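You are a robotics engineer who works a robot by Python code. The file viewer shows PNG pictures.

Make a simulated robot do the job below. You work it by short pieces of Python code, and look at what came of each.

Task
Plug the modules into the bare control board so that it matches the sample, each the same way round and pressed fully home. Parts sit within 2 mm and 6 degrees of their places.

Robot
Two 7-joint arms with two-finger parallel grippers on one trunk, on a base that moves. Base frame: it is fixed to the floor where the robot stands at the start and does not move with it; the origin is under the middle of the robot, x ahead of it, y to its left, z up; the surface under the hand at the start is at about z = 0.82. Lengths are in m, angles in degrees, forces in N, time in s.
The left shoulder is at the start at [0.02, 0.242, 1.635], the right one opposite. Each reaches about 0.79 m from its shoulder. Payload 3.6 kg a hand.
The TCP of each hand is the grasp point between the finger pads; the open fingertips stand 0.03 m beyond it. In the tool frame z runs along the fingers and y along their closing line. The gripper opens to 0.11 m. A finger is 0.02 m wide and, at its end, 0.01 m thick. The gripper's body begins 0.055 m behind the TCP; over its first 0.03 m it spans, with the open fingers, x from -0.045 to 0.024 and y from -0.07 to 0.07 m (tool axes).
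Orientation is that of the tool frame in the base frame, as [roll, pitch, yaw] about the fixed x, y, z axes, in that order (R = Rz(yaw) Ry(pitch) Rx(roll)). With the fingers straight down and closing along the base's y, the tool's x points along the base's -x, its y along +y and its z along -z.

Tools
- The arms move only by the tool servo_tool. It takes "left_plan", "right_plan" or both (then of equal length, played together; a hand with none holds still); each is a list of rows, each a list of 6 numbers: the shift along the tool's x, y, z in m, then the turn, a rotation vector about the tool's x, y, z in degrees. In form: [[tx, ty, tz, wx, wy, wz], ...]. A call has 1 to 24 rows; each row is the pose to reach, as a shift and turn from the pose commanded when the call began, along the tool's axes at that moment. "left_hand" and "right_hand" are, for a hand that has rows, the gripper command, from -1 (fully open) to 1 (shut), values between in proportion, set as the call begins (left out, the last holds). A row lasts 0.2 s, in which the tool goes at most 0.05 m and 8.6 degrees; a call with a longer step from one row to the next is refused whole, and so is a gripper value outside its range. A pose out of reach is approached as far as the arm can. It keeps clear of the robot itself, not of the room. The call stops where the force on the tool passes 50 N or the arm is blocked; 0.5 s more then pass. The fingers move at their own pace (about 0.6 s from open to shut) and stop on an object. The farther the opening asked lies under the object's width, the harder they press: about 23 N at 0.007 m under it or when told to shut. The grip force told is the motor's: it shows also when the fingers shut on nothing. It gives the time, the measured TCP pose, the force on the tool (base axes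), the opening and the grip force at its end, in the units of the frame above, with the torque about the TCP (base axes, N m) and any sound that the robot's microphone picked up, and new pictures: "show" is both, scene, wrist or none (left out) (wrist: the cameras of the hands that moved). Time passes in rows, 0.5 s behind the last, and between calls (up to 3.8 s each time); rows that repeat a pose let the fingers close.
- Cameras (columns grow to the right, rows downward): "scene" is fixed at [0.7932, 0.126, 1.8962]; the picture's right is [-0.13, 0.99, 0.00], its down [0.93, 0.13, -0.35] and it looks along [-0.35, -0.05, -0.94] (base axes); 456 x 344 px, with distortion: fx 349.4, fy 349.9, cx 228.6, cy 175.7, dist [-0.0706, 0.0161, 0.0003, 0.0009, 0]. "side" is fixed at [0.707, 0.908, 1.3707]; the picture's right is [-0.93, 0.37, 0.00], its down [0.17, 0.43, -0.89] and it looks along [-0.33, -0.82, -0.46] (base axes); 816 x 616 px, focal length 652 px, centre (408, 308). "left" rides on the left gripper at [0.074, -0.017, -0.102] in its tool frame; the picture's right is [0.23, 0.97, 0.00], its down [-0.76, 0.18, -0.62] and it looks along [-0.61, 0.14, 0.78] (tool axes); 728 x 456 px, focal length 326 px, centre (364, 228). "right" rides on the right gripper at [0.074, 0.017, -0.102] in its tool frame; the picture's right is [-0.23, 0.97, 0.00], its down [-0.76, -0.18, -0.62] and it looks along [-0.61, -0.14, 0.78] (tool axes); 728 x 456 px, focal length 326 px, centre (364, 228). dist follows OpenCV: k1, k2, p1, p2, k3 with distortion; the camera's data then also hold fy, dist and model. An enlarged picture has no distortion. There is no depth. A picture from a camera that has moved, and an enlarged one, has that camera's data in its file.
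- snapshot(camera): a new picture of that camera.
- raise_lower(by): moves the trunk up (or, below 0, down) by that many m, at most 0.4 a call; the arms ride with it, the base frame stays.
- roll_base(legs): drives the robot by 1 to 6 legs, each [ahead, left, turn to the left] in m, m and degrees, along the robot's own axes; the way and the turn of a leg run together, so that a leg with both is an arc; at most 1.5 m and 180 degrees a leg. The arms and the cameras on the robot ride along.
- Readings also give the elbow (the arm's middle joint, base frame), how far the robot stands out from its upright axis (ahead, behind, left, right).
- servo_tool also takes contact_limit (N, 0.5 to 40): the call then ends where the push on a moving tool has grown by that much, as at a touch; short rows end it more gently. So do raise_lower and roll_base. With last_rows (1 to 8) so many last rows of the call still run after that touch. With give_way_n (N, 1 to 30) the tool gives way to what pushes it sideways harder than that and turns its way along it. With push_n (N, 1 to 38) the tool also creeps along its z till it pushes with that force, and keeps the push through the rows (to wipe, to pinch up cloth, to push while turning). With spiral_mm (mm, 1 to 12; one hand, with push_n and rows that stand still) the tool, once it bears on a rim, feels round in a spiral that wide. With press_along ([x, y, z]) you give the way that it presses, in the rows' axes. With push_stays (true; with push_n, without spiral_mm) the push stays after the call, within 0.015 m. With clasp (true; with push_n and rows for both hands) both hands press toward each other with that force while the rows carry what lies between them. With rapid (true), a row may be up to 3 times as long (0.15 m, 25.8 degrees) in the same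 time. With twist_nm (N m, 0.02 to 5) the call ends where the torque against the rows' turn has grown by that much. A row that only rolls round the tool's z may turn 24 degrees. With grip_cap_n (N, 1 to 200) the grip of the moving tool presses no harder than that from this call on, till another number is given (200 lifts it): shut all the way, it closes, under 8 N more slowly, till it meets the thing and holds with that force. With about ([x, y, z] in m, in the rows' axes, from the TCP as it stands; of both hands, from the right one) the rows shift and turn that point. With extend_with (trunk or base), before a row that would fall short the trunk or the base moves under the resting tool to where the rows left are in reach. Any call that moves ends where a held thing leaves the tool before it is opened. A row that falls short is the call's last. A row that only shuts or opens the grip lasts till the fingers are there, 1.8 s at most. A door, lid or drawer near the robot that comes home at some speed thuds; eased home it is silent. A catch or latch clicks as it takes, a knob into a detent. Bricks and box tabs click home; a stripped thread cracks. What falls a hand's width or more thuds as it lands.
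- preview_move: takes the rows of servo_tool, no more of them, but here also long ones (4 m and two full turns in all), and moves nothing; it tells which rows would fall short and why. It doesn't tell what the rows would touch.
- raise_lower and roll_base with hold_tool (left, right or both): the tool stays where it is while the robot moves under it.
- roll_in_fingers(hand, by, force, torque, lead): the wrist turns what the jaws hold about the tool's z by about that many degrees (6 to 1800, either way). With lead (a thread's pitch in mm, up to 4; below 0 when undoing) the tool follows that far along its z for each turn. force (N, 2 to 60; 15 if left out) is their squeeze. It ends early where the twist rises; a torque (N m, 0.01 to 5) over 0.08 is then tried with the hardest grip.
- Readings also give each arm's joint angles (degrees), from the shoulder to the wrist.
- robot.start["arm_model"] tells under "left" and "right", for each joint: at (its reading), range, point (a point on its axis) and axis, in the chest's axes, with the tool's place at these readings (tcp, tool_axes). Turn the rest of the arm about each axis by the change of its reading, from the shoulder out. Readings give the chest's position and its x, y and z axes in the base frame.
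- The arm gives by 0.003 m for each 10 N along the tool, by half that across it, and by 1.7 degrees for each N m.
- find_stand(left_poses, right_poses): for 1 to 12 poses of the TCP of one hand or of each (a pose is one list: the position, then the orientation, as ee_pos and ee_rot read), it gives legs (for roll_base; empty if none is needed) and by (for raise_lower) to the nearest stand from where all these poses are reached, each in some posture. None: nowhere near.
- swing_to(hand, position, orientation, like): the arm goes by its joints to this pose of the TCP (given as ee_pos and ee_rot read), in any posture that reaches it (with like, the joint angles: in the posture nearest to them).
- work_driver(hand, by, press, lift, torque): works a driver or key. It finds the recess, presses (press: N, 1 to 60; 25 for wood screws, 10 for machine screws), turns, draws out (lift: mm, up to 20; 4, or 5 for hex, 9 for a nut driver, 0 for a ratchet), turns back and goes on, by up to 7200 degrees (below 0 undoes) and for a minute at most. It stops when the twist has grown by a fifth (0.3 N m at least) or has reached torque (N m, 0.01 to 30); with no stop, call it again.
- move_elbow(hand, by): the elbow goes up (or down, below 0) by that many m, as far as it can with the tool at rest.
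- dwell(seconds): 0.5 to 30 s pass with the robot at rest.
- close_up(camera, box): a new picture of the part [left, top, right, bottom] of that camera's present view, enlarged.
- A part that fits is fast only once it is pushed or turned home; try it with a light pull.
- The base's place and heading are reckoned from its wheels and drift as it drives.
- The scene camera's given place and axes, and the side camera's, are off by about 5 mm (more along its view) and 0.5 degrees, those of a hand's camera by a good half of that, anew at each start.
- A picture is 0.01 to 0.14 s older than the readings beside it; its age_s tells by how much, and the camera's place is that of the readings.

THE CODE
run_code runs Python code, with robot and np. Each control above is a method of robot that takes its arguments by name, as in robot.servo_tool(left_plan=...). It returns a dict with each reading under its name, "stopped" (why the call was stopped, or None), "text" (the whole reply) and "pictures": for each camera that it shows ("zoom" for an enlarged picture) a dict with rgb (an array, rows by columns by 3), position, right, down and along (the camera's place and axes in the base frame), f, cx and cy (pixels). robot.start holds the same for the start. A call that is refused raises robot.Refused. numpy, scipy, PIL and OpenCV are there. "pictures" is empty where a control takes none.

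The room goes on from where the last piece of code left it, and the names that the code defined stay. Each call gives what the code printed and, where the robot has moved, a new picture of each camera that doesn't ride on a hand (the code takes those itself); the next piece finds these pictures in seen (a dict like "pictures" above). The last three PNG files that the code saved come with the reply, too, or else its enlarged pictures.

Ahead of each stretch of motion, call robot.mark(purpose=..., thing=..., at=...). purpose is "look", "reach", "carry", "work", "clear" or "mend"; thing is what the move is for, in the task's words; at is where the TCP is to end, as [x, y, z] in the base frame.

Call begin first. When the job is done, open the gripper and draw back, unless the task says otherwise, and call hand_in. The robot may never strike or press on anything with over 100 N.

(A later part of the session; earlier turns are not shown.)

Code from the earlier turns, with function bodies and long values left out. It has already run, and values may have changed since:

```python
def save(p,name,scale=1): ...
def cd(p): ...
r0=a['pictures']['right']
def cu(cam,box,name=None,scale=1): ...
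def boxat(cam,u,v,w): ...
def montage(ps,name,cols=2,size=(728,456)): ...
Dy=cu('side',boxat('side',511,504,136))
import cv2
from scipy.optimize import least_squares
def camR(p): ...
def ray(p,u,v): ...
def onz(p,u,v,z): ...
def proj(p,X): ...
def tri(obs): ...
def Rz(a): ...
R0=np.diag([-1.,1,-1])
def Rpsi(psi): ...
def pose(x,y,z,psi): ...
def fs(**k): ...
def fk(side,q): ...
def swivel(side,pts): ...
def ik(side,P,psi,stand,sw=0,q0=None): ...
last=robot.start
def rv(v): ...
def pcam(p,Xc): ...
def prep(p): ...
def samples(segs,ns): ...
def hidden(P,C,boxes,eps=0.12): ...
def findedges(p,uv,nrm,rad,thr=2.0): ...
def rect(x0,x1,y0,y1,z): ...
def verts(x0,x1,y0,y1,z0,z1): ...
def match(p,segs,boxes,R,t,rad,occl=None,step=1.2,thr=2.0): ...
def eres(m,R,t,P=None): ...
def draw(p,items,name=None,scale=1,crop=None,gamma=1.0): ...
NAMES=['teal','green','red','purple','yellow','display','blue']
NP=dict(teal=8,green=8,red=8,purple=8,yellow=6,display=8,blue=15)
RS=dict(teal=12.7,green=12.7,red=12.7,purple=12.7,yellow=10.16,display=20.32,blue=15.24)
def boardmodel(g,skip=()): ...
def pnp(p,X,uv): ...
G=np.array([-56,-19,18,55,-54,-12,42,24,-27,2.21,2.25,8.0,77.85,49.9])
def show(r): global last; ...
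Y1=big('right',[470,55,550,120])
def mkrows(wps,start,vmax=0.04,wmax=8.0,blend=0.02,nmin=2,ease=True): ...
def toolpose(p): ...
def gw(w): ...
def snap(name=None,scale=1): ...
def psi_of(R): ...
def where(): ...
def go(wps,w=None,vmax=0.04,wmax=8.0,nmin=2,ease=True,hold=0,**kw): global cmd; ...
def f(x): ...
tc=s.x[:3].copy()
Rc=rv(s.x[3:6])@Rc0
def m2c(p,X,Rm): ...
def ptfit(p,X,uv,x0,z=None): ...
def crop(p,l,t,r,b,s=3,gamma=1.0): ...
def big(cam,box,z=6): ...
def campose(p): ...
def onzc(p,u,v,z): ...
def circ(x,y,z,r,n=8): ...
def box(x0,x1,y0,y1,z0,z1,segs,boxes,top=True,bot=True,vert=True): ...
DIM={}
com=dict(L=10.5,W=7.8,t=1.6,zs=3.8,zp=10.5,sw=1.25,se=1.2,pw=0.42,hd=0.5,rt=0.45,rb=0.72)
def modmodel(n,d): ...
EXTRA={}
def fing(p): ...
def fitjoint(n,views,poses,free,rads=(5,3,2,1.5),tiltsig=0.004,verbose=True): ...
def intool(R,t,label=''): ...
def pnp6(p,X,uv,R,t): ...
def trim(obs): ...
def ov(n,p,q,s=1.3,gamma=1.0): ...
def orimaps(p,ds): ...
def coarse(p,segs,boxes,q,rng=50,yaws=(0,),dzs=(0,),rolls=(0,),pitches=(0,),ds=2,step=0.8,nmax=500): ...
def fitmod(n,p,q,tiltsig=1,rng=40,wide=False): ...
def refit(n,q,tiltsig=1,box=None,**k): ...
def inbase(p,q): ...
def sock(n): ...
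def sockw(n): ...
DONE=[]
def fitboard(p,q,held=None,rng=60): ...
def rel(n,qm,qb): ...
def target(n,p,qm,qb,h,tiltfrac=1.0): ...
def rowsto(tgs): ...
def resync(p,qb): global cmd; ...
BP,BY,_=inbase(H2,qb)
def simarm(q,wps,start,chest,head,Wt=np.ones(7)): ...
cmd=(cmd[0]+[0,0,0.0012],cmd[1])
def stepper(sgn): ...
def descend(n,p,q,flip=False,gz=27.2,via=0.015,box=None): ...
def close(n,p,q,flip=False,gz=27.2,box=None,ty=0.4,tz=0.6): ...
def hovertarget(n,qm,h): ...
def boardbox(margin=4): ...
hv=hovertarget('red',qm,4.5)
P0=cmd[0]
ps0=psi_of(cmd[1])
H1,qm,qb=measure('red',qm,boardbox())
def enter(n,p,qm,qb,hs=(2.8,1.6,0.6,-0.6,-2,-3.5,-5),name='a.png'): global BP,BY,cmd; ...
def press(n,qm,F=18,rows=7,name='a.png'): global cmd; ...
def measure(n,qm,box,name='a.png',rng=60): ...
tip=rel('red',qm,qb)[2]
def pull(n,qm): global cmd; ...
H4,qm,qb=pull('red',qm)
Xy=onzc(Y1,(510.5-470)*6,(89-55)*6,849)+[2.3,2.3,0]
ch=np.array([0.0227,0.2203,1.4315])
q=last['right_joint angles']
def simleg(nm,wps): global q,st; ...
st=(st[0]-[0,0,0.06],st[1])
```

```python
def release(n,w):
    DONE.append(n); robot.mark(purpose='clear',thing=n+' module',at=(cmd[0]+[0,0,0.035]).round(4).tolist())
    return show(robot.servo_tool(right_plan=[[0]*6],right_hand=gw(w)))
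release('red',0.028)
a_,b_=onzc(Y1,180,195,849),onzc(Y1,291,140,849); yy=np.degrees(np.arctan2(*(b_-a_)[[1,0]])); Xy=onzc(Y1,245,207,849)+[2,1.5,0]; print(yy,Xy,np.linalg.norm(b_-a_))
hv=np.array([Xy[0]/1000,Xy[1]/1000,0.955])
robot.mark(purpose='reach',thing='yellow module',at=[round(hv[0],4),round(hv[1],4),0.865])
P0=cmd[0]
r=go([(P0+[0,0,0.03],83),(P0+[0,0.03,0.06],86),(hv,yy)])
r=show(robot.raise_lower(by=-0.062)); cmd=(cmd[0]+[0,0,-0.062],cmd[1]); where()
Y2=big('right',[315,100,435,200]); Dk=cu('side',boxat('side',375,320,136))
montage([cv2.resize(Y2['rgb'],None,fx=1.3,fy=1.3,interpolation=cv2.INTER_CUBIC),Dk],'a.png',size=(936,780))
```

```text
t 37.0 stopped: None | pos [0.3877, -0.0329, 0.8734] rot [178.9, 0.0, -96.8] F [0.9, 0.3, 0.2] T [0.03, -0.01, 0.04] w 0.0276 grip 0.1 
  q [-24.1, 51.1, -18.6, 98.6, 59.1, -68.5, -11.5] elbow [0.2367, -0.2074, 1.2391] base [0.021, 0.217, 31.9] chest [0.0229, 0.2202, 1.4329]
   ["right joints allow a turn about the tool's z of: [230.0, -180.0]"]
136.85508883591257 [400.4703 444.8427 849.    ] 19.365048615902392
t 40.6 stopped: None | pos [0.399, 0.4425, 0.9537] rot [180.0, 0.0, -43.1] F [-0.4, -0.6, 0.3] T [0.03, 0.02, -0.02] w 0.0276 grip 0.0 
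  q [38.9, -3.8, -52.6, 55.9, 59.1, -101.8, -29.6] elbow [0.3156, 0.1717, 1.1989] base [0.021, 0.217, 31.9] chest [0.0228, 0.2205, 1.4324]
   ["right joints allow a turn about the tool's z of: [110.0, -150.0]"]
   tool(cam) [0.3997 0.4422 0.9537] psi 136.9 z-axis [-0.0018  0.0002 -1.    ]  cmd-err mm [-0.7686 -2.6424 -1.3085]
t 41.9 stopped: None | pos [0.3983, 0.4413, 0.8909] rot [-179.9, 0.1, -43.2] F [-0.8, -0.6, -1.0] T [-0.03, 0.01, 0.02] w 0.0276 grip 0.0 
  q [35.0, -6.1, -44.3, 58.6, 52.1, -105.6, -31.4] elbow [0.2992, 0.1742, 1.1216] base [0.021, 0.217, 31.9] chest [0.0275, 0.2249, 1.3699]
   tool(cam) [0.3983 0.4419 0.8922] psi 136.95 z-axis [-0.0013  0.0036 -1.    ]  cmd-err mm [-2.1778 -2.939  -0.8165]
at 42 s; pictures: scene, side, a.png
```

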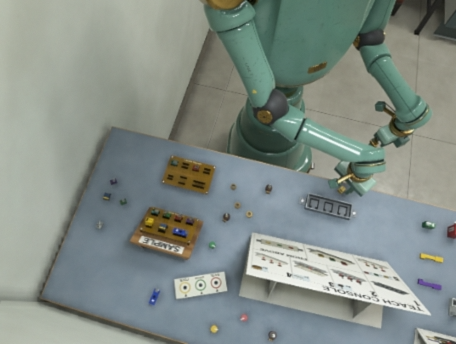

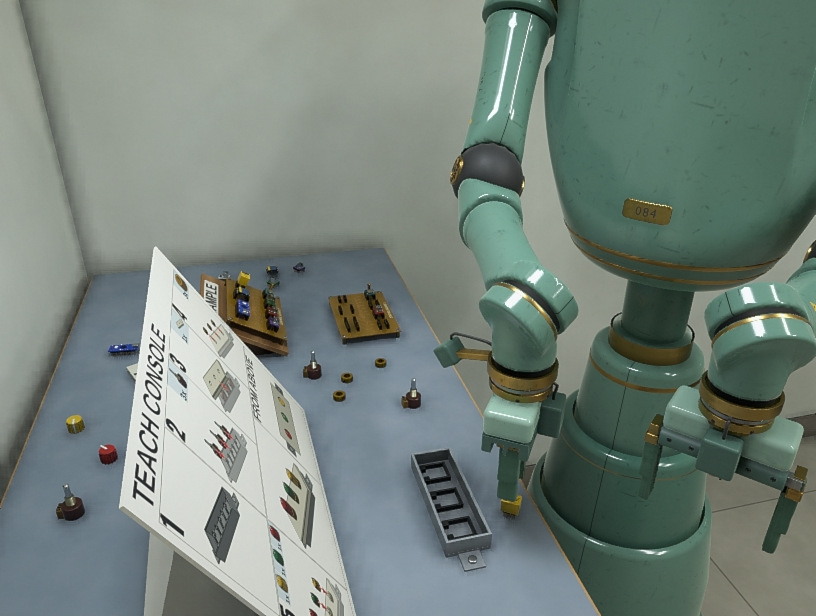

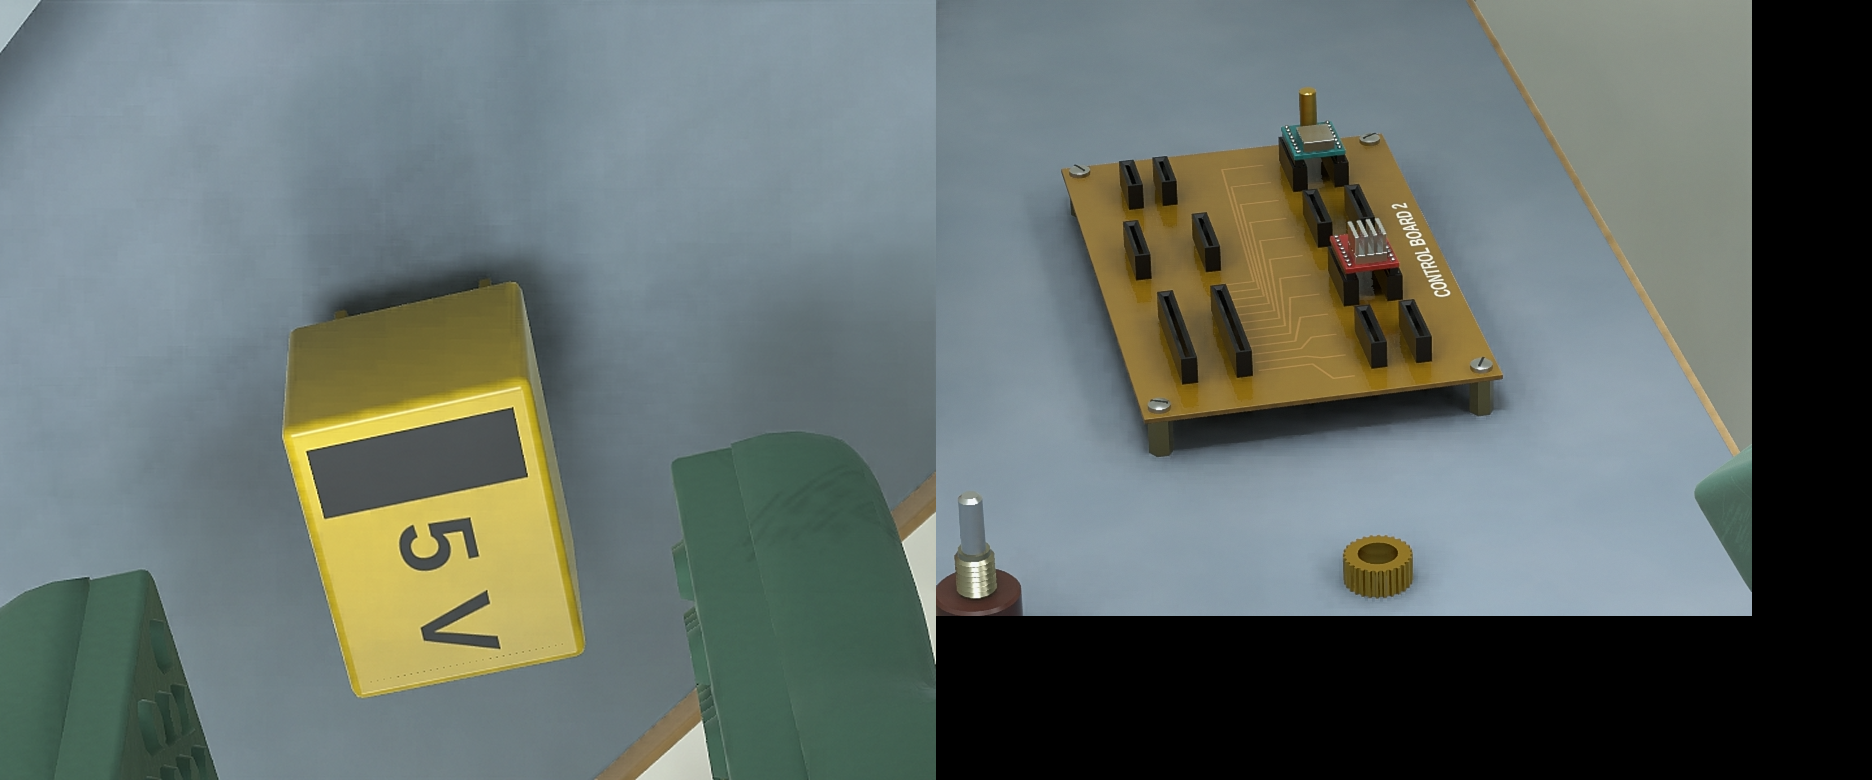

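```python
def yel(d,segs,boxes):
    box(-d['L'],d['L'],-d['W'],d['W'],-d['t'],d['H'],segs,boxes); segs+=rect(d['s0'],d['s1'],-d['sy'],d['sy'],d['H']+0.2)
    for s in(-1,1):
        for i in range(1,5): x=(i-2.5)*2.54; segs+=verts(x-d['pw'],x+d['pw'],s*5.08-d['pw'],s*5.08+d['pw'],-d['zp'],-d['zs'])
EXTRA['yellow']=yel
obs=[(Y2,1.3,{'t--':(284,433),'t-+':(530,380),'t++':(585,653),'t+-':(357,698),'b--':(291,329),'b-+':(520,281),'s0-':(306,451),'s0+':(513,407),'s1+':(528,476),'s1-':(325,519),'p--':(341,316),'p-+':(485,284)}),
(Y1,2,{'t--':(400,543),'t-+':(360,389),'t++':(583,279),'t+-':(620,440),'b--':(345,492),'b-+':(307,346),'b++':(523,237),'s0-':(413,525),'s0+':(380,395),'s1+':(432,369),'s1-':(465,500),'p-+':(320,325),'p++':(458,258)}),
(Dy,1,{'t--':(370,850-616),'t-+':(349,895-616),'t++':(456,922-616),'t+-':(474,876-616),'b-+':(345,966-616),'b++':(449,993-616),'p-+':(363,995-616),'p++':(430,1012-616)})]
def ypt(k,g):
    sg={'-':-1,'+':1}
    if k[0]=='t': return (sg[k[1]]*g[0],sg[k[2]]*g[1],g[2])
    if k[0]=='b': return (sg[k[1]]*g[0],sg[k[2]]*g[1],-1.6)
    if k[0]=='s': return (g[3+int(k[1])],sg[k[2]]*g[5],g[2]+0.2)
    return (sg[k[1]]*6.35,sg[k[2]]*5.08,-9.86)
def f(x):
    r=[]
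    for i,(p,s,o) in enumerate(obs):
        z=x[6+4*i:10+4*i]; R,t=m2c(p,z[:3],Rz(z[3])); r+=list((pcam(p,np.array([ypt(k,x) for k in o])@R.T+t)-np.array(list(o.values()))/s).ravel()); r.append((z[2]-[831.2,830.4,828][i])/[0.7,1,3][i])
    return r
s=least_squares(f,np.r_[9.5,7.7,16,-8,-4,6.5,[400,444,831,137]*3]); print(s.x,np.abs(s.fun).max())
DIM['yellow']={k:DIM['teal'][k] for k in com}; DIM['yellow'].update(zip(['L','W','H','s0','s1','sy'],s.x[:6]))
ps=[m2c(o[0],s.x[6+4*i:9+4*i],Rz(s.x[9+4*i])) for i,o in enumerate(obs)]
ps,d=fitjoint('yellow',[Y2,Y1,Dy],ps,['L','W','H','s0','s1','sy'],rads=(4,3,2,1.5)); DIM['yellow']=d; psY=ps; print([inbase(p,q)[:2] for p,q in zip([Y2,Y1,Dy],ps)])
montage([ov('yellow',Y2,ps[0]),draw(Dy,[(*modmodel('yellow',d),*ps[2],(255,0,0))],None,4,crop=(300,220,520,410))],'a.png',size=(936,780))
```

```text
[  9.6242   6.7687  18.1771  -9.1037  -4.3611   6.4808 398.8117 446.9727 827.4507 136.8647 398.7743 445.186  828.8875 136.1103 396.6155 444.4388 824.6289
 143.9325] 68.48263928584606
fit yellow 820 med 0.26 {'L': 9.83, 'W': 7.17, 'H': 16.79, 's0': -8.82, 's1': -3.88, 'sy': 6.71}
[(array([398.0061, 448.1429, 824.4475]), 136.8914267439166), (array([400.135 , 449.5945, 820.9085]), 137.22928576976543), (array([395.7425, 443.0285, 823.4286]), 141.41273115727552)]
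at 42 s; pictures: a.png
```

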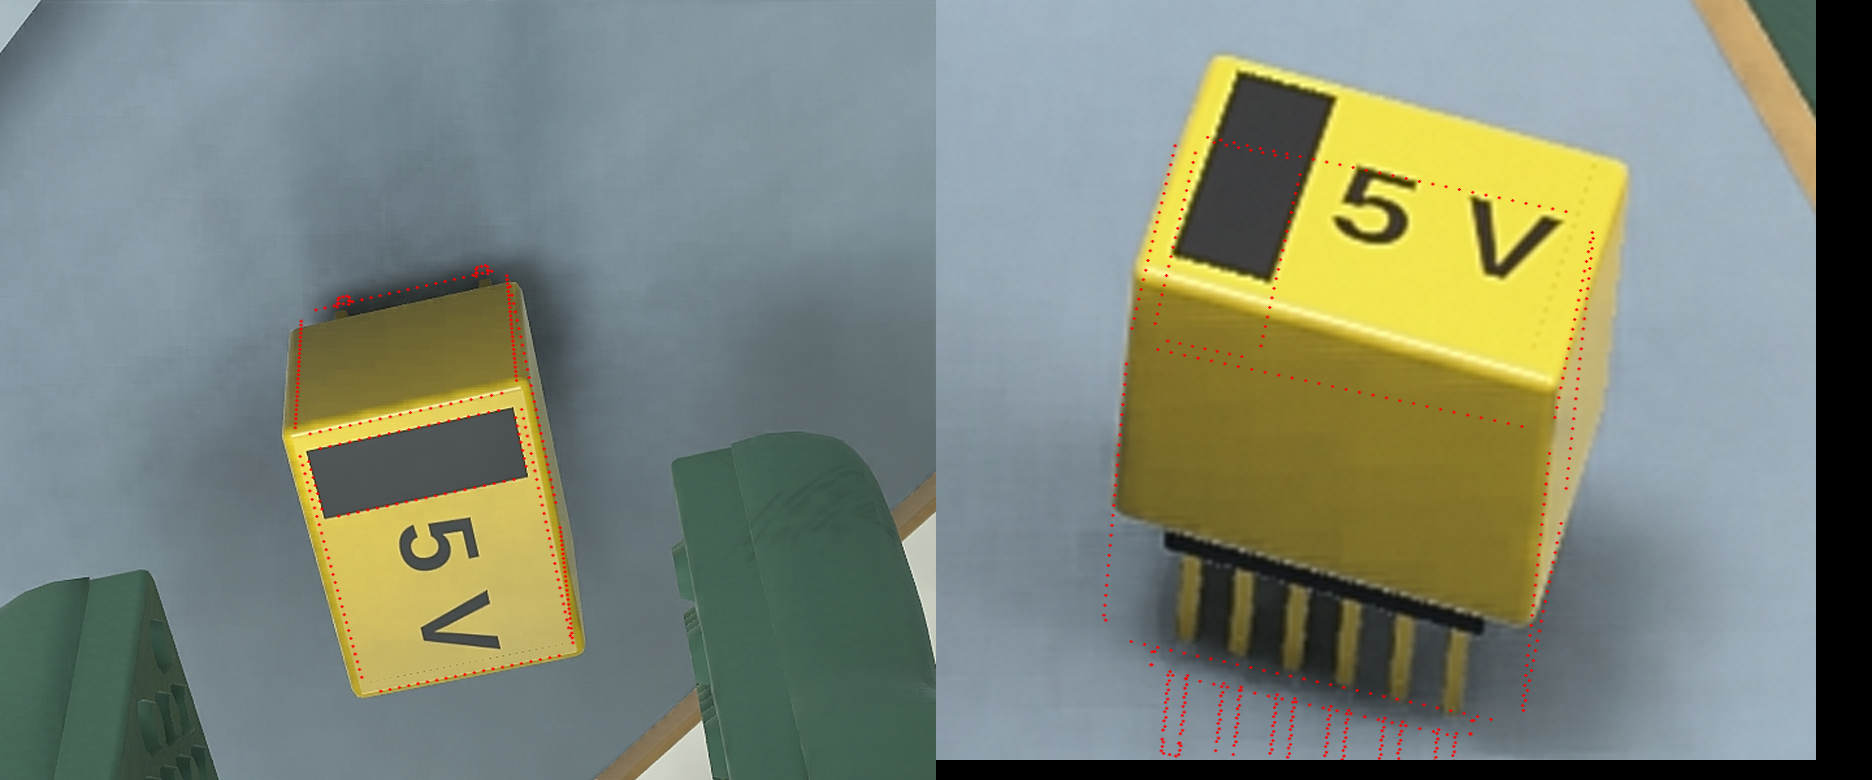

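```python
obs[2]=(Dy,1,{k[:2]+{'-':'+','+':'-'}[k[2]]:v for k,v in obs[2][2].items()})
s=least_squares(f,np.r_[9.5,7.7,16,-8,-4,6.5,[400,444,831,137]*3]); print(s.x,np.abs(s.fun).max())
DIM['yellow'].update(zip(['L','W','H','s0','s1','sy'],s.x[:6]))
ps=[m2c(o[0],s.x[6+4*i:9+4*i],Rz(s.x[9+4*i])) for i,o in enumerate(obs)]
ps,d=fitjoint('yellow',[Y2,Y1,Dy],ps,['L','H','s0','s1','sy'],rads=(3,2,1.5)); DIM['yellow']=d; psY=ps; print([inbase(p,q)[:2] for p,q in zip([Y2,Y1,Dy],ps)])
montage([ov('yellow',Y2,ps[0]),draw(Dy,[(*modmodel('yellow',d),*ps[2],(255,0,0))],None,4,crop=(300,220,520,410))],'a.png',size=(936,780))
```

```text
[  9.7841   7.6213  14.1816  -8.4617  -3.7107   6.4944 399.1791 446.5603 831.1117 136.7067 399.0583 445.5098 830.6161 136.5717 396.3405 445.1115 832.8632
 136.9369] 6.824298450550032
fit yellow 1494 med 0.42 {'L': 9.72, 'H': 13.79, 's0': -8.43, 's1': -3.69, 'sy': 6.59}
[(array([399.4842, 445.9997, 832.6796]), 136.7835411550424), (array([398.8561, 444.4488, 832.9687]), 137.3058950244254), (array([401.0177, 452.0502, 840.8222]), 136.7223465066651)]
at 42 s; pictures: a.png
```

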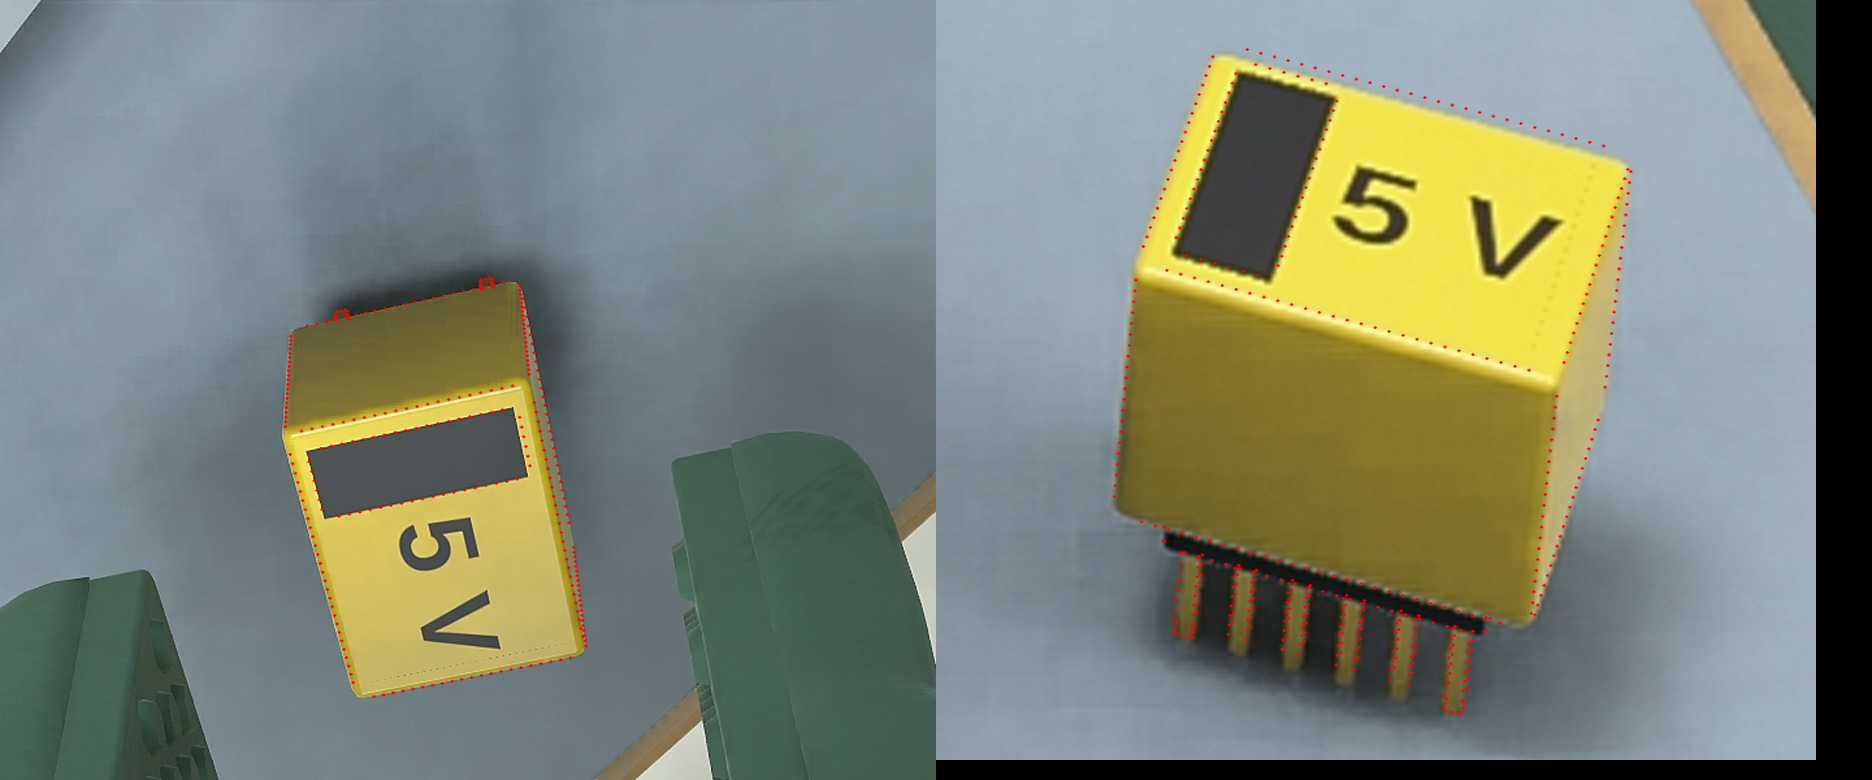

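```python
def yel(d,segs,boxes):
    r=d['r']; lo=np.array([-d['L']+r,-d['W']+r,-d['t']+r]); hi=np.array([d['L']-r,d['W']-r,d['H']-r]); C=d.get('C',np.array([-74.,13.6,125]))
    boxes.append((lo-0.6*r,hi+0.6*r))
    for ax in range(3):
        i,j=[k for k in range(3) if k!=ax]
        for si in(-1,1):
            for sj in(-1,1):
                a=np.zeros(3); a[i]=hi[i] if si>0 else lo[i]; a[j]=hi[j] if sj>0 else lo[j]; b=a.copy(); a[ax]=lo[ax]; b[ax]=hi[ax]
                n=np.cross(b-a,C-a); n/=np.linalg.norm(n)
                if n[i]*si<0: n=-n
                o=n*r if n[j]*sj>0 else 0*n
                segs.append((tuple(a+o),tuple(b+o)))
    segs+=rect(d['s0'],d['s1'],d['sy0'],d['sy1'],d['H']+0.05)
    for s in(-1,1):
        for i in range(1,5): x=(i-2.5)*2.54; segs+=verts(x-d['pw'],x+d['pw'],s*5.08-d['pw'],s*5.08+d['pw'],-d['zp'],-d['zs'])
EXTRA['yellow']=yel
def fitjoint(n,views,poses,free,rads=(5,3,2,1.5),tiltsig=0.004,verbose=True,zfix=None):
    d=dict(DIM[n]); up=[R[:,2].copy() for R,t in poses]; k=len(views)
    ts=tiltsig if np.ndim(tiltsig) else [tiltsig]*k
    for rad in rads:
        Cs=[-R.T@t for R,t in poses]
        ms=[match(p,*modmodel(n,dict(d,C=C)),R,t,rad,fing(p),step=0.5) for p,(R,t),C in zip(views,poses,Cs)]; d0=np.array([d[a] for a in free])
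        def f(x):
            r=[]; P=None
            for i,m in enumerate(ms):
                if free and (P is None or n=='yellow'): P=samples(modmodel(n,dict(d,C=Cs[i],**dict(zip(free,d0+x[6*k:]))))[0],m['ns'])[0]
                R=poses[i][0]@rv(x[6*i:6*i+3]); t=poses[i][1]+x[6*i+3:6*i+6]; r.append(eres(m,R,t,P[m['ok']] if free else None)); r.append(np.tile((R.T@up[i])[:2]/ts[i]*0.3,20))
                if zfix and zfix[i]: r.append(np.tile([(inbase(views[i],(R,t))[0][2]-zfix[i][0])/zfix[i][1]*0.3],20))
            return np.concatenate(r+[x[6*k:]*0.5])
        s=least_squares(f,np.zeros(6*k+len(free)),loss='soft_l1',f_scale=0.5,x_scale='jac',max_nfev=25); x=s.x
        poses=[(poses[i][0]@rv(x[6*i:6*i+3]),poses[i][1]+x[6*i+3:6*i+6]) for i in range(k)]; d.update(zip(free,d0+x[6*k:]))
    if verbose: print('fit',n,len(s.fun),'med',np.median(np.abs(s.fun)).round(2),{a:round(float(d[a]),2) for a in free})
    return poses,d
DIM['yellow'].update(r=0.7,L=10,W=7.75,H=14.3,sy0=-6.45,sy1=6.45,s0=-8.46,s1=-3.71)
ps=[m2c(o[0],s.x[6+4*i:9+4*i],Rz(s.x[9+4*i])) for i,o in enumerate(obs)]
ps,d=fitjoint('yellow',[Y2,Y1,Dy],ps,['L','W','H','t','r','s0','s1','sy0','sy1'],rads=(5,4,3,2,1.5),zfix=[(831.3,0.6),(830.5,1),None],tiltsig=[0.004,0.004,0.01]); DIM['yellow']=d; psY=ps; print([inbase(p,q)[:2] for p,q in zip([Y2,Y1,Dy],ps)])
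montage([ov('yellow',Y2,ps[0]),draw(Dy,[(*modmodel('yellow',dict(d,C=-ps[2][0].T@ps[2][1])),*ps[2],(255,0,0))],None,4,crop=(300,220,520,410))],'a.png',size=(936,780))
```

```text
fit yellow 1335 med 0.24 {'L': 10.02, 'W': 7.82, 'H': 14.18, 't': 1.84, 'r': 1.0, 's0': -8.53, 's1': -3.76, 'sy0': -6.52, 'sy1': 6.49}
[(array([399.2084, 446.4958, 831.5504]), 136.81690131893527), (array([399.0858, 445.4542, 830.7806]), 136.64240940493752), (array([395.7721, 444.1676, 831.3809]), 136.69166328747588)]
at 42 s; pictures: a.png
```

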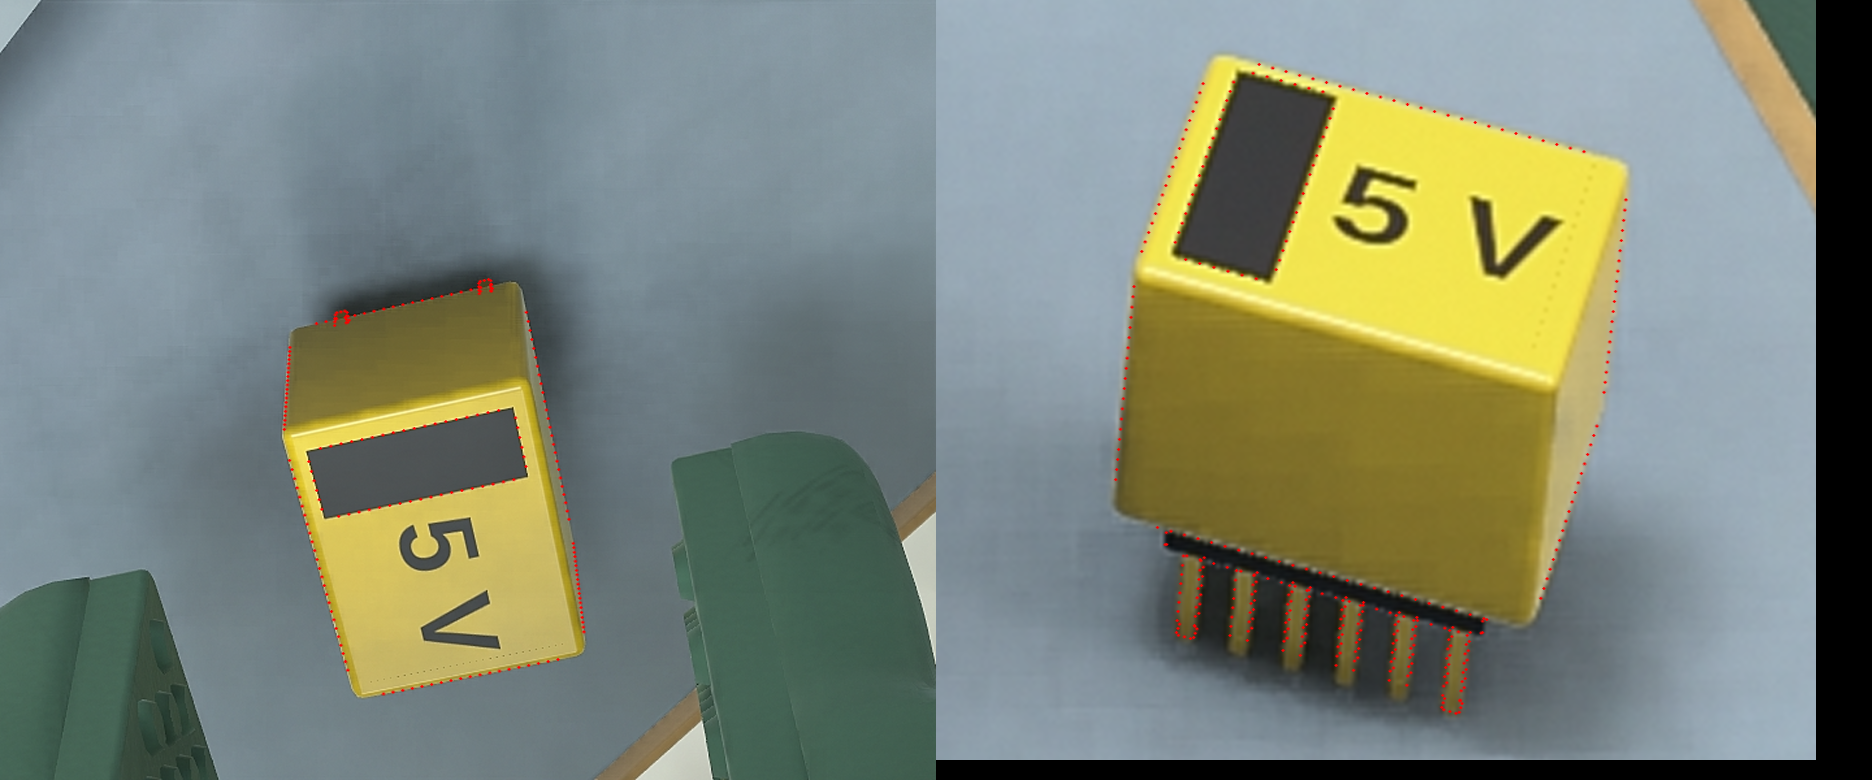

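```python
Y3,q=descend('yellow',Y2,psY[0],gz=30,via=0.02)
Y4,qm=close('yellow',Y3,q,gz=30,ty=0.9,tz=1.5)
```

```text
t 43.1 stopped: None | pos [0.3984, 0.4431, 0.8598] rot [-179.9, 0.1, -43.1] F [-0.5, 0.2, -0.1] T [-0.04, -0.01, 0.03] w 0.0276 grip 0.1 
  q [36.5, -7.7, -46.5, 49.1, 48.9, -95.4, -36.6] elbow [0.3012, 0.1797, 1.1245] base [0.021, 0.217, 31.9] chest [0.0278, 0.2251, 1.3699]
   ["right joints allow a turn about the tool's z of: [70.0, -140.0]"]
   tool(cam) [0.3978 0.4441 0.8608] psi 137.01 z-axis [-0.0017  0.0018 -1.    ]  cmd-err mm [-1.4204 -2.4184 -0.7637]
  coarse 0.5 [0.0, 0.0, 0.0, 0.0, 12.0, 12.0]
fit yellow 304 med 0.14 {}
yellow in tool xyz [-0.74  0.74 29.43] rpy [ 0.03  0.05 -0.08]
err [-0.7377  0.7437 -0.5729]
t 44.5 stopped: None | pos [0.3985, 0.4435, 0.8597] rot [180.0, 0.1, -43.1] F [-0.7, -0.4, -0.3] T [-0.01, -0.02, -0.02] w 0.0152 grip 5.7 
  q [36.7, -7.8, -46.5, 48.7, 48.9, -95.3, -36.7] elbow [0.3001, 0.1856, 1.1295] base [0.021, 0.217, 31.9] chest [0.0277, 0.2251, 1.3699]
   ["right joints allow a turn about the tool's z of: [70.0, -140.0]"]
  coarse 0.48 [0.0, 0.0, 0.0, 0.0, -10.0, 2.0]
fit yellow 194 med 0.17 {}
yellow in tool xyz [-0.65  0.06 29.27] rpy [ 0.1   0.09 -0.04]
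at 45 s; pictures: scene, side, a.png
```

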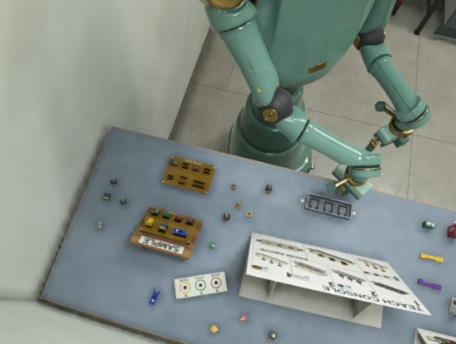

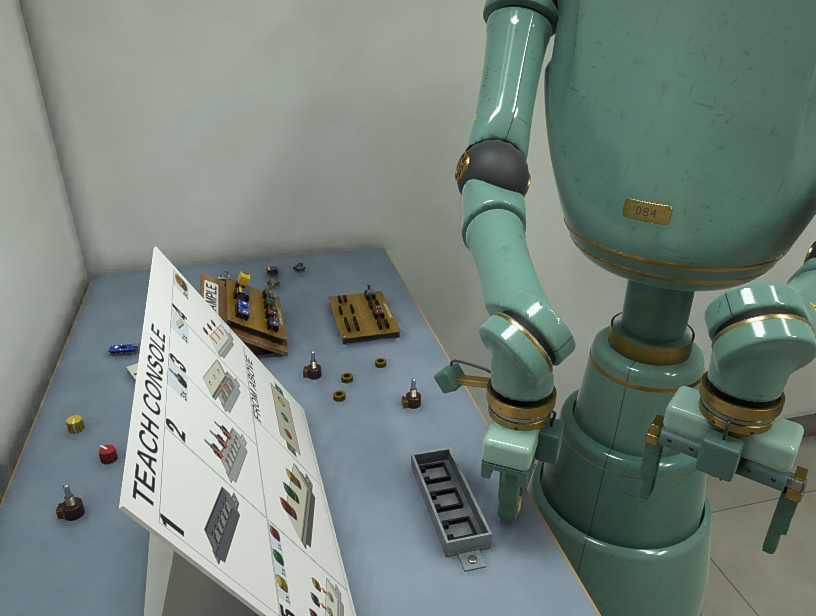

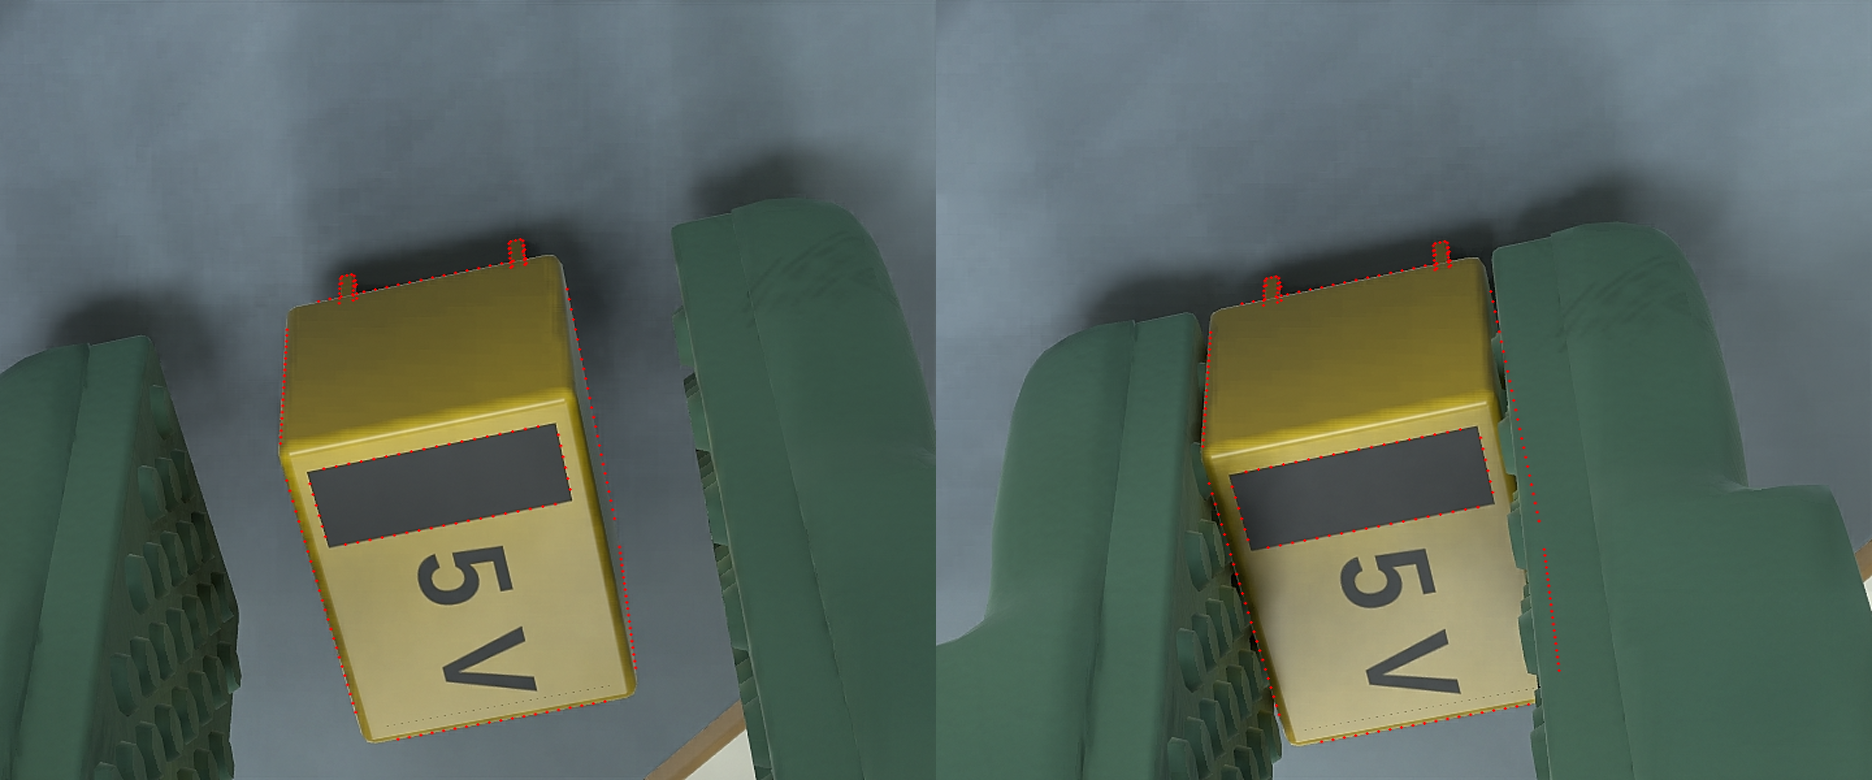

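```python
hv=hovertarget('yellow',qm,5); P0=cmd[0]; ps0=psi_of(cmd[1]); print(hv[0])
robot.mark(purpose='carry',thing='yellow module',at=(hv[0]-[0,0,0.0112]).round(4).tolist())
r=go([(P0+[0,0,0.035],ps0),(P0+[0,-0.04,0.065],ps0-5),(hv[0]+[0,0.04,0.03],BY+3),(hv[0]+[0,0,0.012],BY),hv],hold=2,grip_cap_n=200,right_hand=1.0)
H1,qm,qb=measure('yellow',qm,boardbox())
```

```text
[ 0.4302 -0.1075  0.8875]
t 48.8 stopped: None | pos [0.4304, -0.1089, 0.885] rot [179.7, 0.2, -97.0] F [0.4, -0.5, 0.6] T [0.03, 0.01, 0.0] w 0.0147 grip 20.6 
  q [-33.7, 34.9, 22.6, 104.2, 70.7, -95.2, -32.3] elbow [0.1647, -0.196, 1.1498] base [0.021, 0.217, 31.9] chest [0.0277, 0.2247, 1.3697]
   ["right joints allow a turn about the tool's z of: [240.0, -150.0]"]
   tool(cam) [ 0.4313 -0.1079  0.8865] psi 82.92 z-axis [-0.0041  0.0066 -1.    ]  cmd-err mm [ 1.0853 -0.4131 -1.068 ]
  coarse 0.45 [0.0, 0.0, 0.0, 3.0, 0.0, 2.0]
fit yellow 182 med 0.27 {}
yellow in tool xyz [-1.64  0.06 30.95] rpy [-1.72  0.45 -1.11]
  coarse 0.48 [-1.0, 0.0, 0.0, -2.0, 15.0, -27.0]
board 496 0.43 [408.44 -51.35 843.12] [-0.33 -0.08 82.58]
REL yellow pin tips [ 2.78 -2.13  3.52] seat [ 2.83 -1.97  9.38] top [ 2.86 -1.87 13.38] rpy [-1.49  0.45 -0.8 ]
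at 49 s; pictures: scene, side, a.png
```

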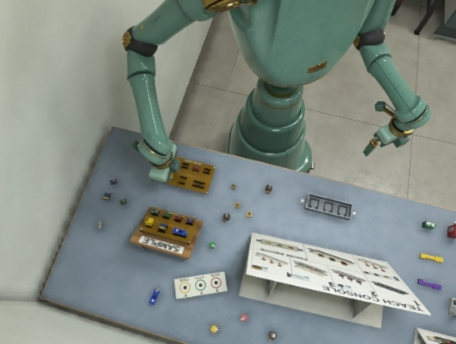

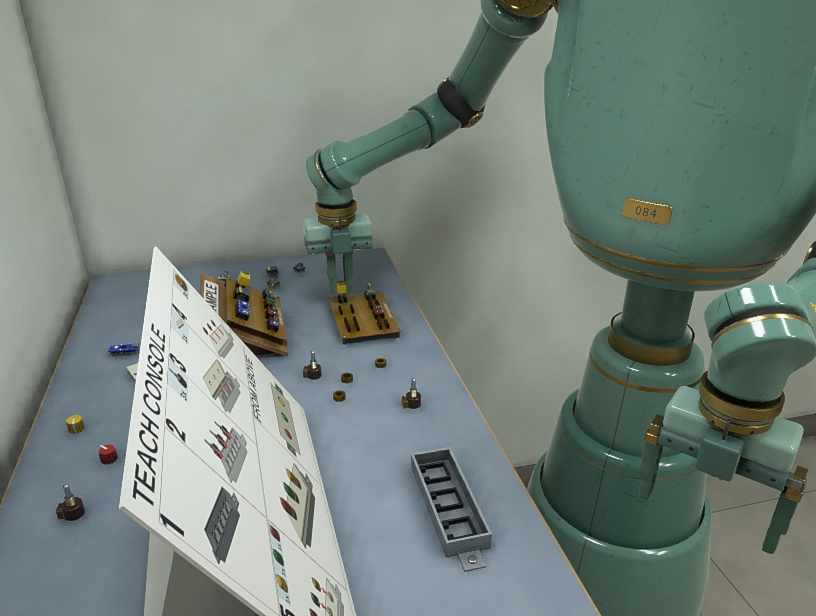

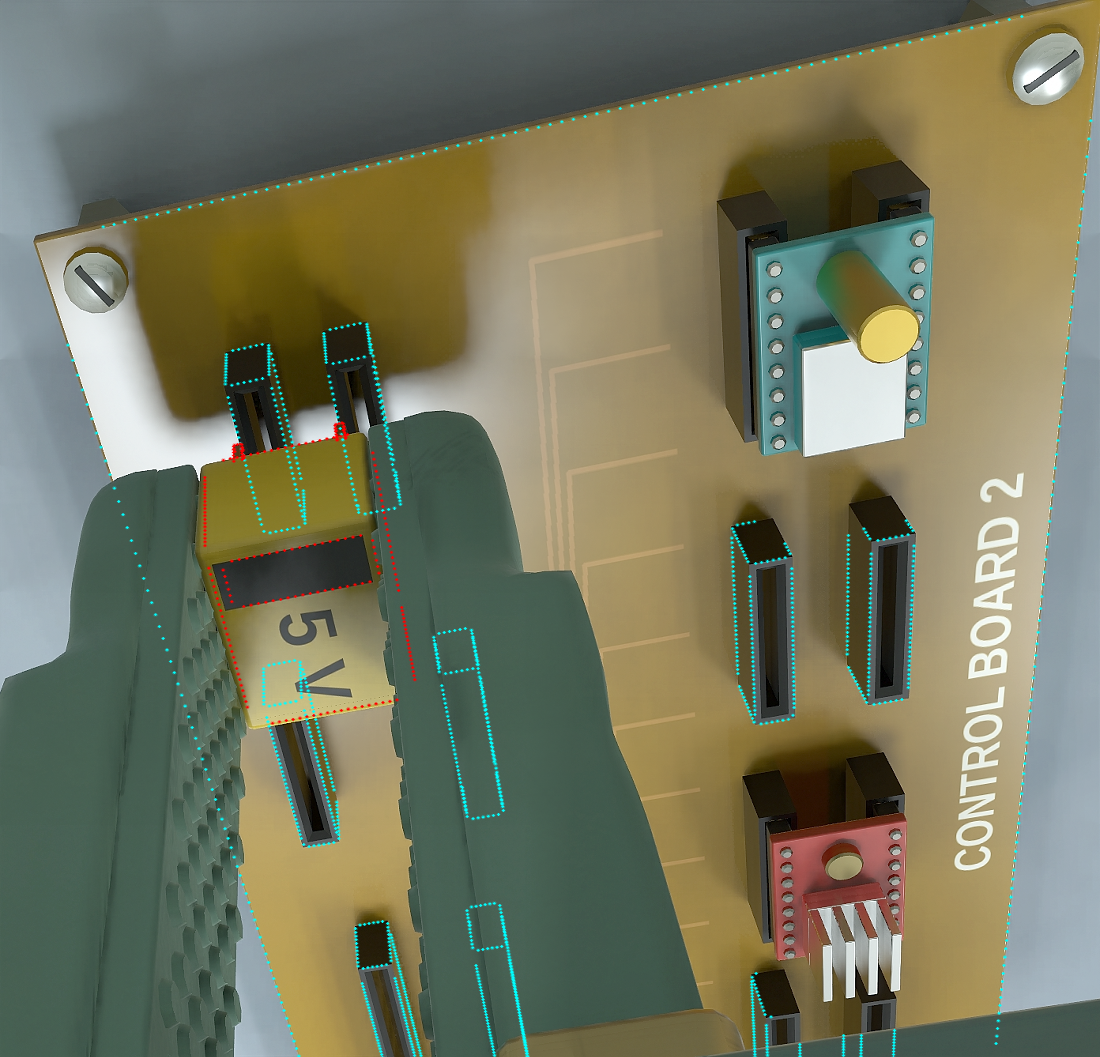

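```python
def boardmodel(g,skip=()):
    segs=[];boxes=[]; w,e,h,L,Wd=g[9:14]
    for i,n in enumerate(NAMES):
        a=g[i]; b=g[7] if i<4 else g[8]; l=(NP[n]-1)*2.54/2+e
        for s in(-1,1):
            y=b+s*RS[n]/2; boxes.append(((a-l,y-w,-h),(a+l,y+w,0))); top=rect(a-l,a+l,y-w,y+w,0)
            segs+=(top if n not in skip else [top[1],top[3]])+rect(a-l,a+l,y-w,y+w,-h)+verts(a-l,a+l,y-w,y+w,-h,0)
        if n in skip: boxes+=[(np.add(lo,[a-0.7,b-0.5,3.3]),np.add(hi,[a+0.7,b+0.5,4.2])) for lo,hi in modmodel(n,DIM[n])[1] if hi[2]>-3]
    segs+=rect(-L,L,-Wd,Wd,-h)
    return segs,boxes
def measure(n,qm,box,name='a.png',rng=60,p=None,keep=False):
    p=p or big('right',box)
    (q,),_=fitjoint(n,[p],[qm],[],rads=(3,2,1.5),tiltsig=0.05); intool(*q,n)
    if not keep: qm=q
    qb=fitboard(p,m2c(p,BP,Rz(BY)),(n,qm),rng); out=rel(n,qm,qb)
    sg,bx=boardmodel(G,DONE); draw(p,[(sg,bx,*qb,(0,255,255)),(*modmodel(n,DIM[n]),*qm,(255,0,0))],name,min(1.0,1100/p['rgb'].shape[1]),gamma=0.75)
    return p,qm,qb
Rin=Rc.T@R0; qY=fitmod('yellow',Y4,(Rin,Rc.T@(np.array([-0.65,0.06,29.27])-tc*1000)),0.01)
H1,qm,qb=measure('yellow',qY,None,p=H1)
```

```text
coarse 0.5 [0.0, 0.0, 0.0, 0.0, 0.0, 0.0]
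fit yellow 195 med 0.16 {}
yellow in tool xyz [-0.65  0.06 29.27] rpy [ 0.08  0.09 -0.06]
fit yellow 194 med 0.02 {}
yellow in tool xyz [-0.85  0.01 29.37] rpy [-0.07 -0.07 -0.14]
  coarse 0.43 [-1.0, 0.0, 0.0, -2.0, 18.0, -24.0]
board 725 0.34 [408.45 -51.35 843.11] [-0.33 -0.11 82.58]
REL yellow pin tips [ 2.08 -1.89  5.12] seat [ 2.08 -1.91 10.99] top [ 2.07 -1.92 14.98] rpy [ 0.17 -0.05  0.16]
at 49 s; pictures: a.png
```

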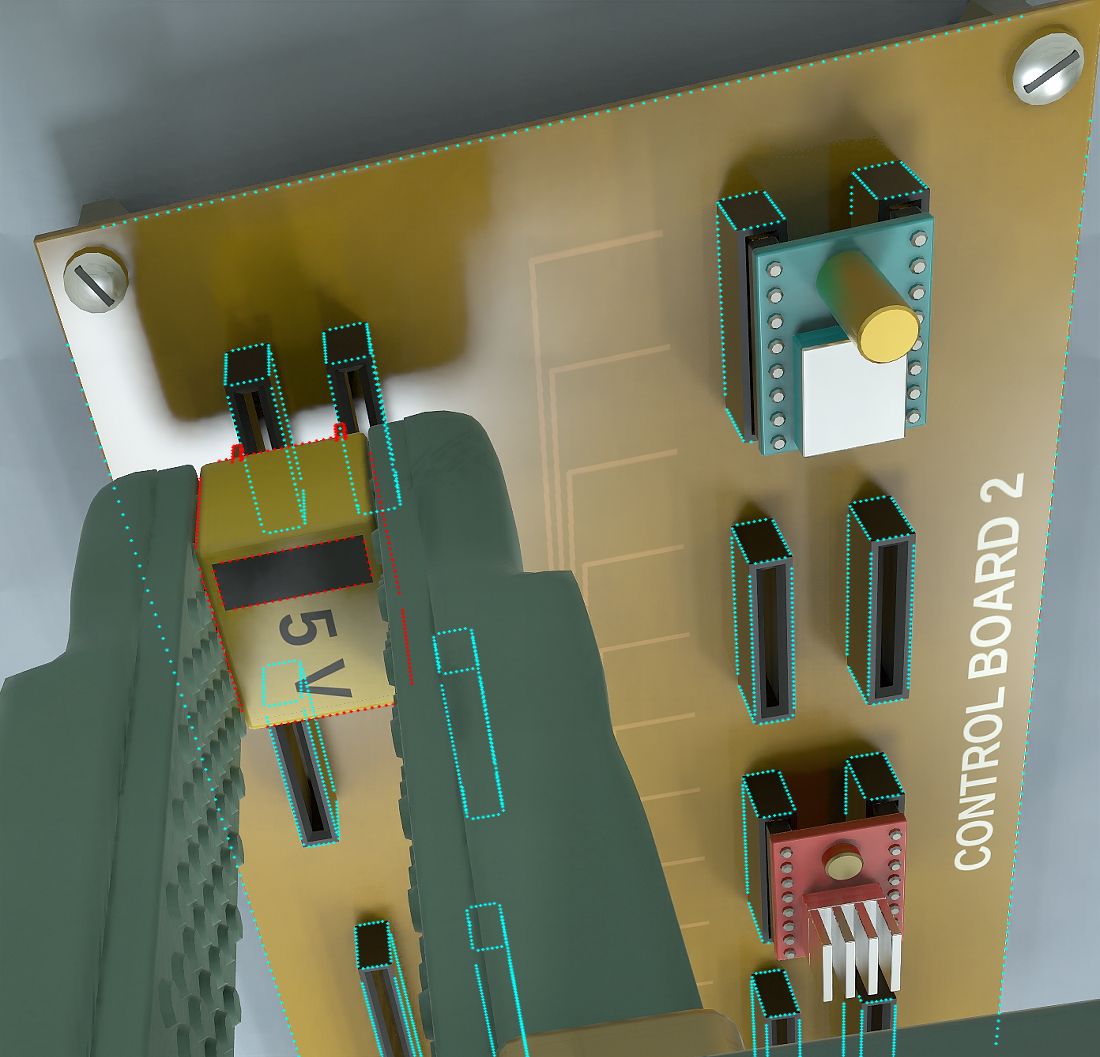

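```python
H2,qm,qb=enter('yellow',H1,qm,qb,hs=(3.4,2,0.7,-0.6,-2,-3.5,-5))
tip=rel('yellow',qm,qb)[2]
if abs(tip[0])<0.65 and abs(tip[1])<0.5 and tip[2]<-0.8: H3,qm,qb=press('yellow',qm)
```

```text
t 50.3 stopped: stopped in row 5 (right hand): the force on the tool changed by as much as was asked; the commanded pose now lies on the row's line, as far along as the tool got | pos [0.4273, -0.1107, 0.8801] rot [-179.8, -0.1, -97.0] F [-1.4, 0.5, 0.2] T [-0.01, -0.04, 0.01] w 0.0147 grip 20.6 
  q [-34.4, 34.2, 22.7, 104.0, 69.0, -93.6, -33.4] elbow [0.1603, -0.1961, 1.1521] base [0.021, 0.217, 31.9] chest [0.0275, 0.2249, 1.3697]
   ["right joints allow a turn about the tool's z of: [240.0, -150.0]", "stopped in row 5 (right hand): the force on the tool changed by as much as was asked; the commanded pose now lies on the row's line, as far along as the tool got"]
fit yellow 196 med 0.23 {}
yellow in tool xyz [-0.87  0.02 29.46] rpy [ 0.01  0.03 -0.06]
  coarse 0.5 [0.0, 0.0, 0.0, 2.0, -15.0, 12.0]
board 634 0.35 [409.84 -49.56 841.99] [ 0.1  -0.42 82.42]
REL yellow pin tips [-1.88  1.01  0.24] seat [-1.84  1.05  6.11] top [-1.81  1.07 10.1 ] rpy [-0.36  0.42  0.23]
REL yellow pin tips [-1.88  1.01  0.24] seat [-1.84  1.05  6.11] top [-1.81  1.07 10.1 ] rpy [-0.36  0.42  0.23]
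at 50 s; pictures: scene, side, a.png
```

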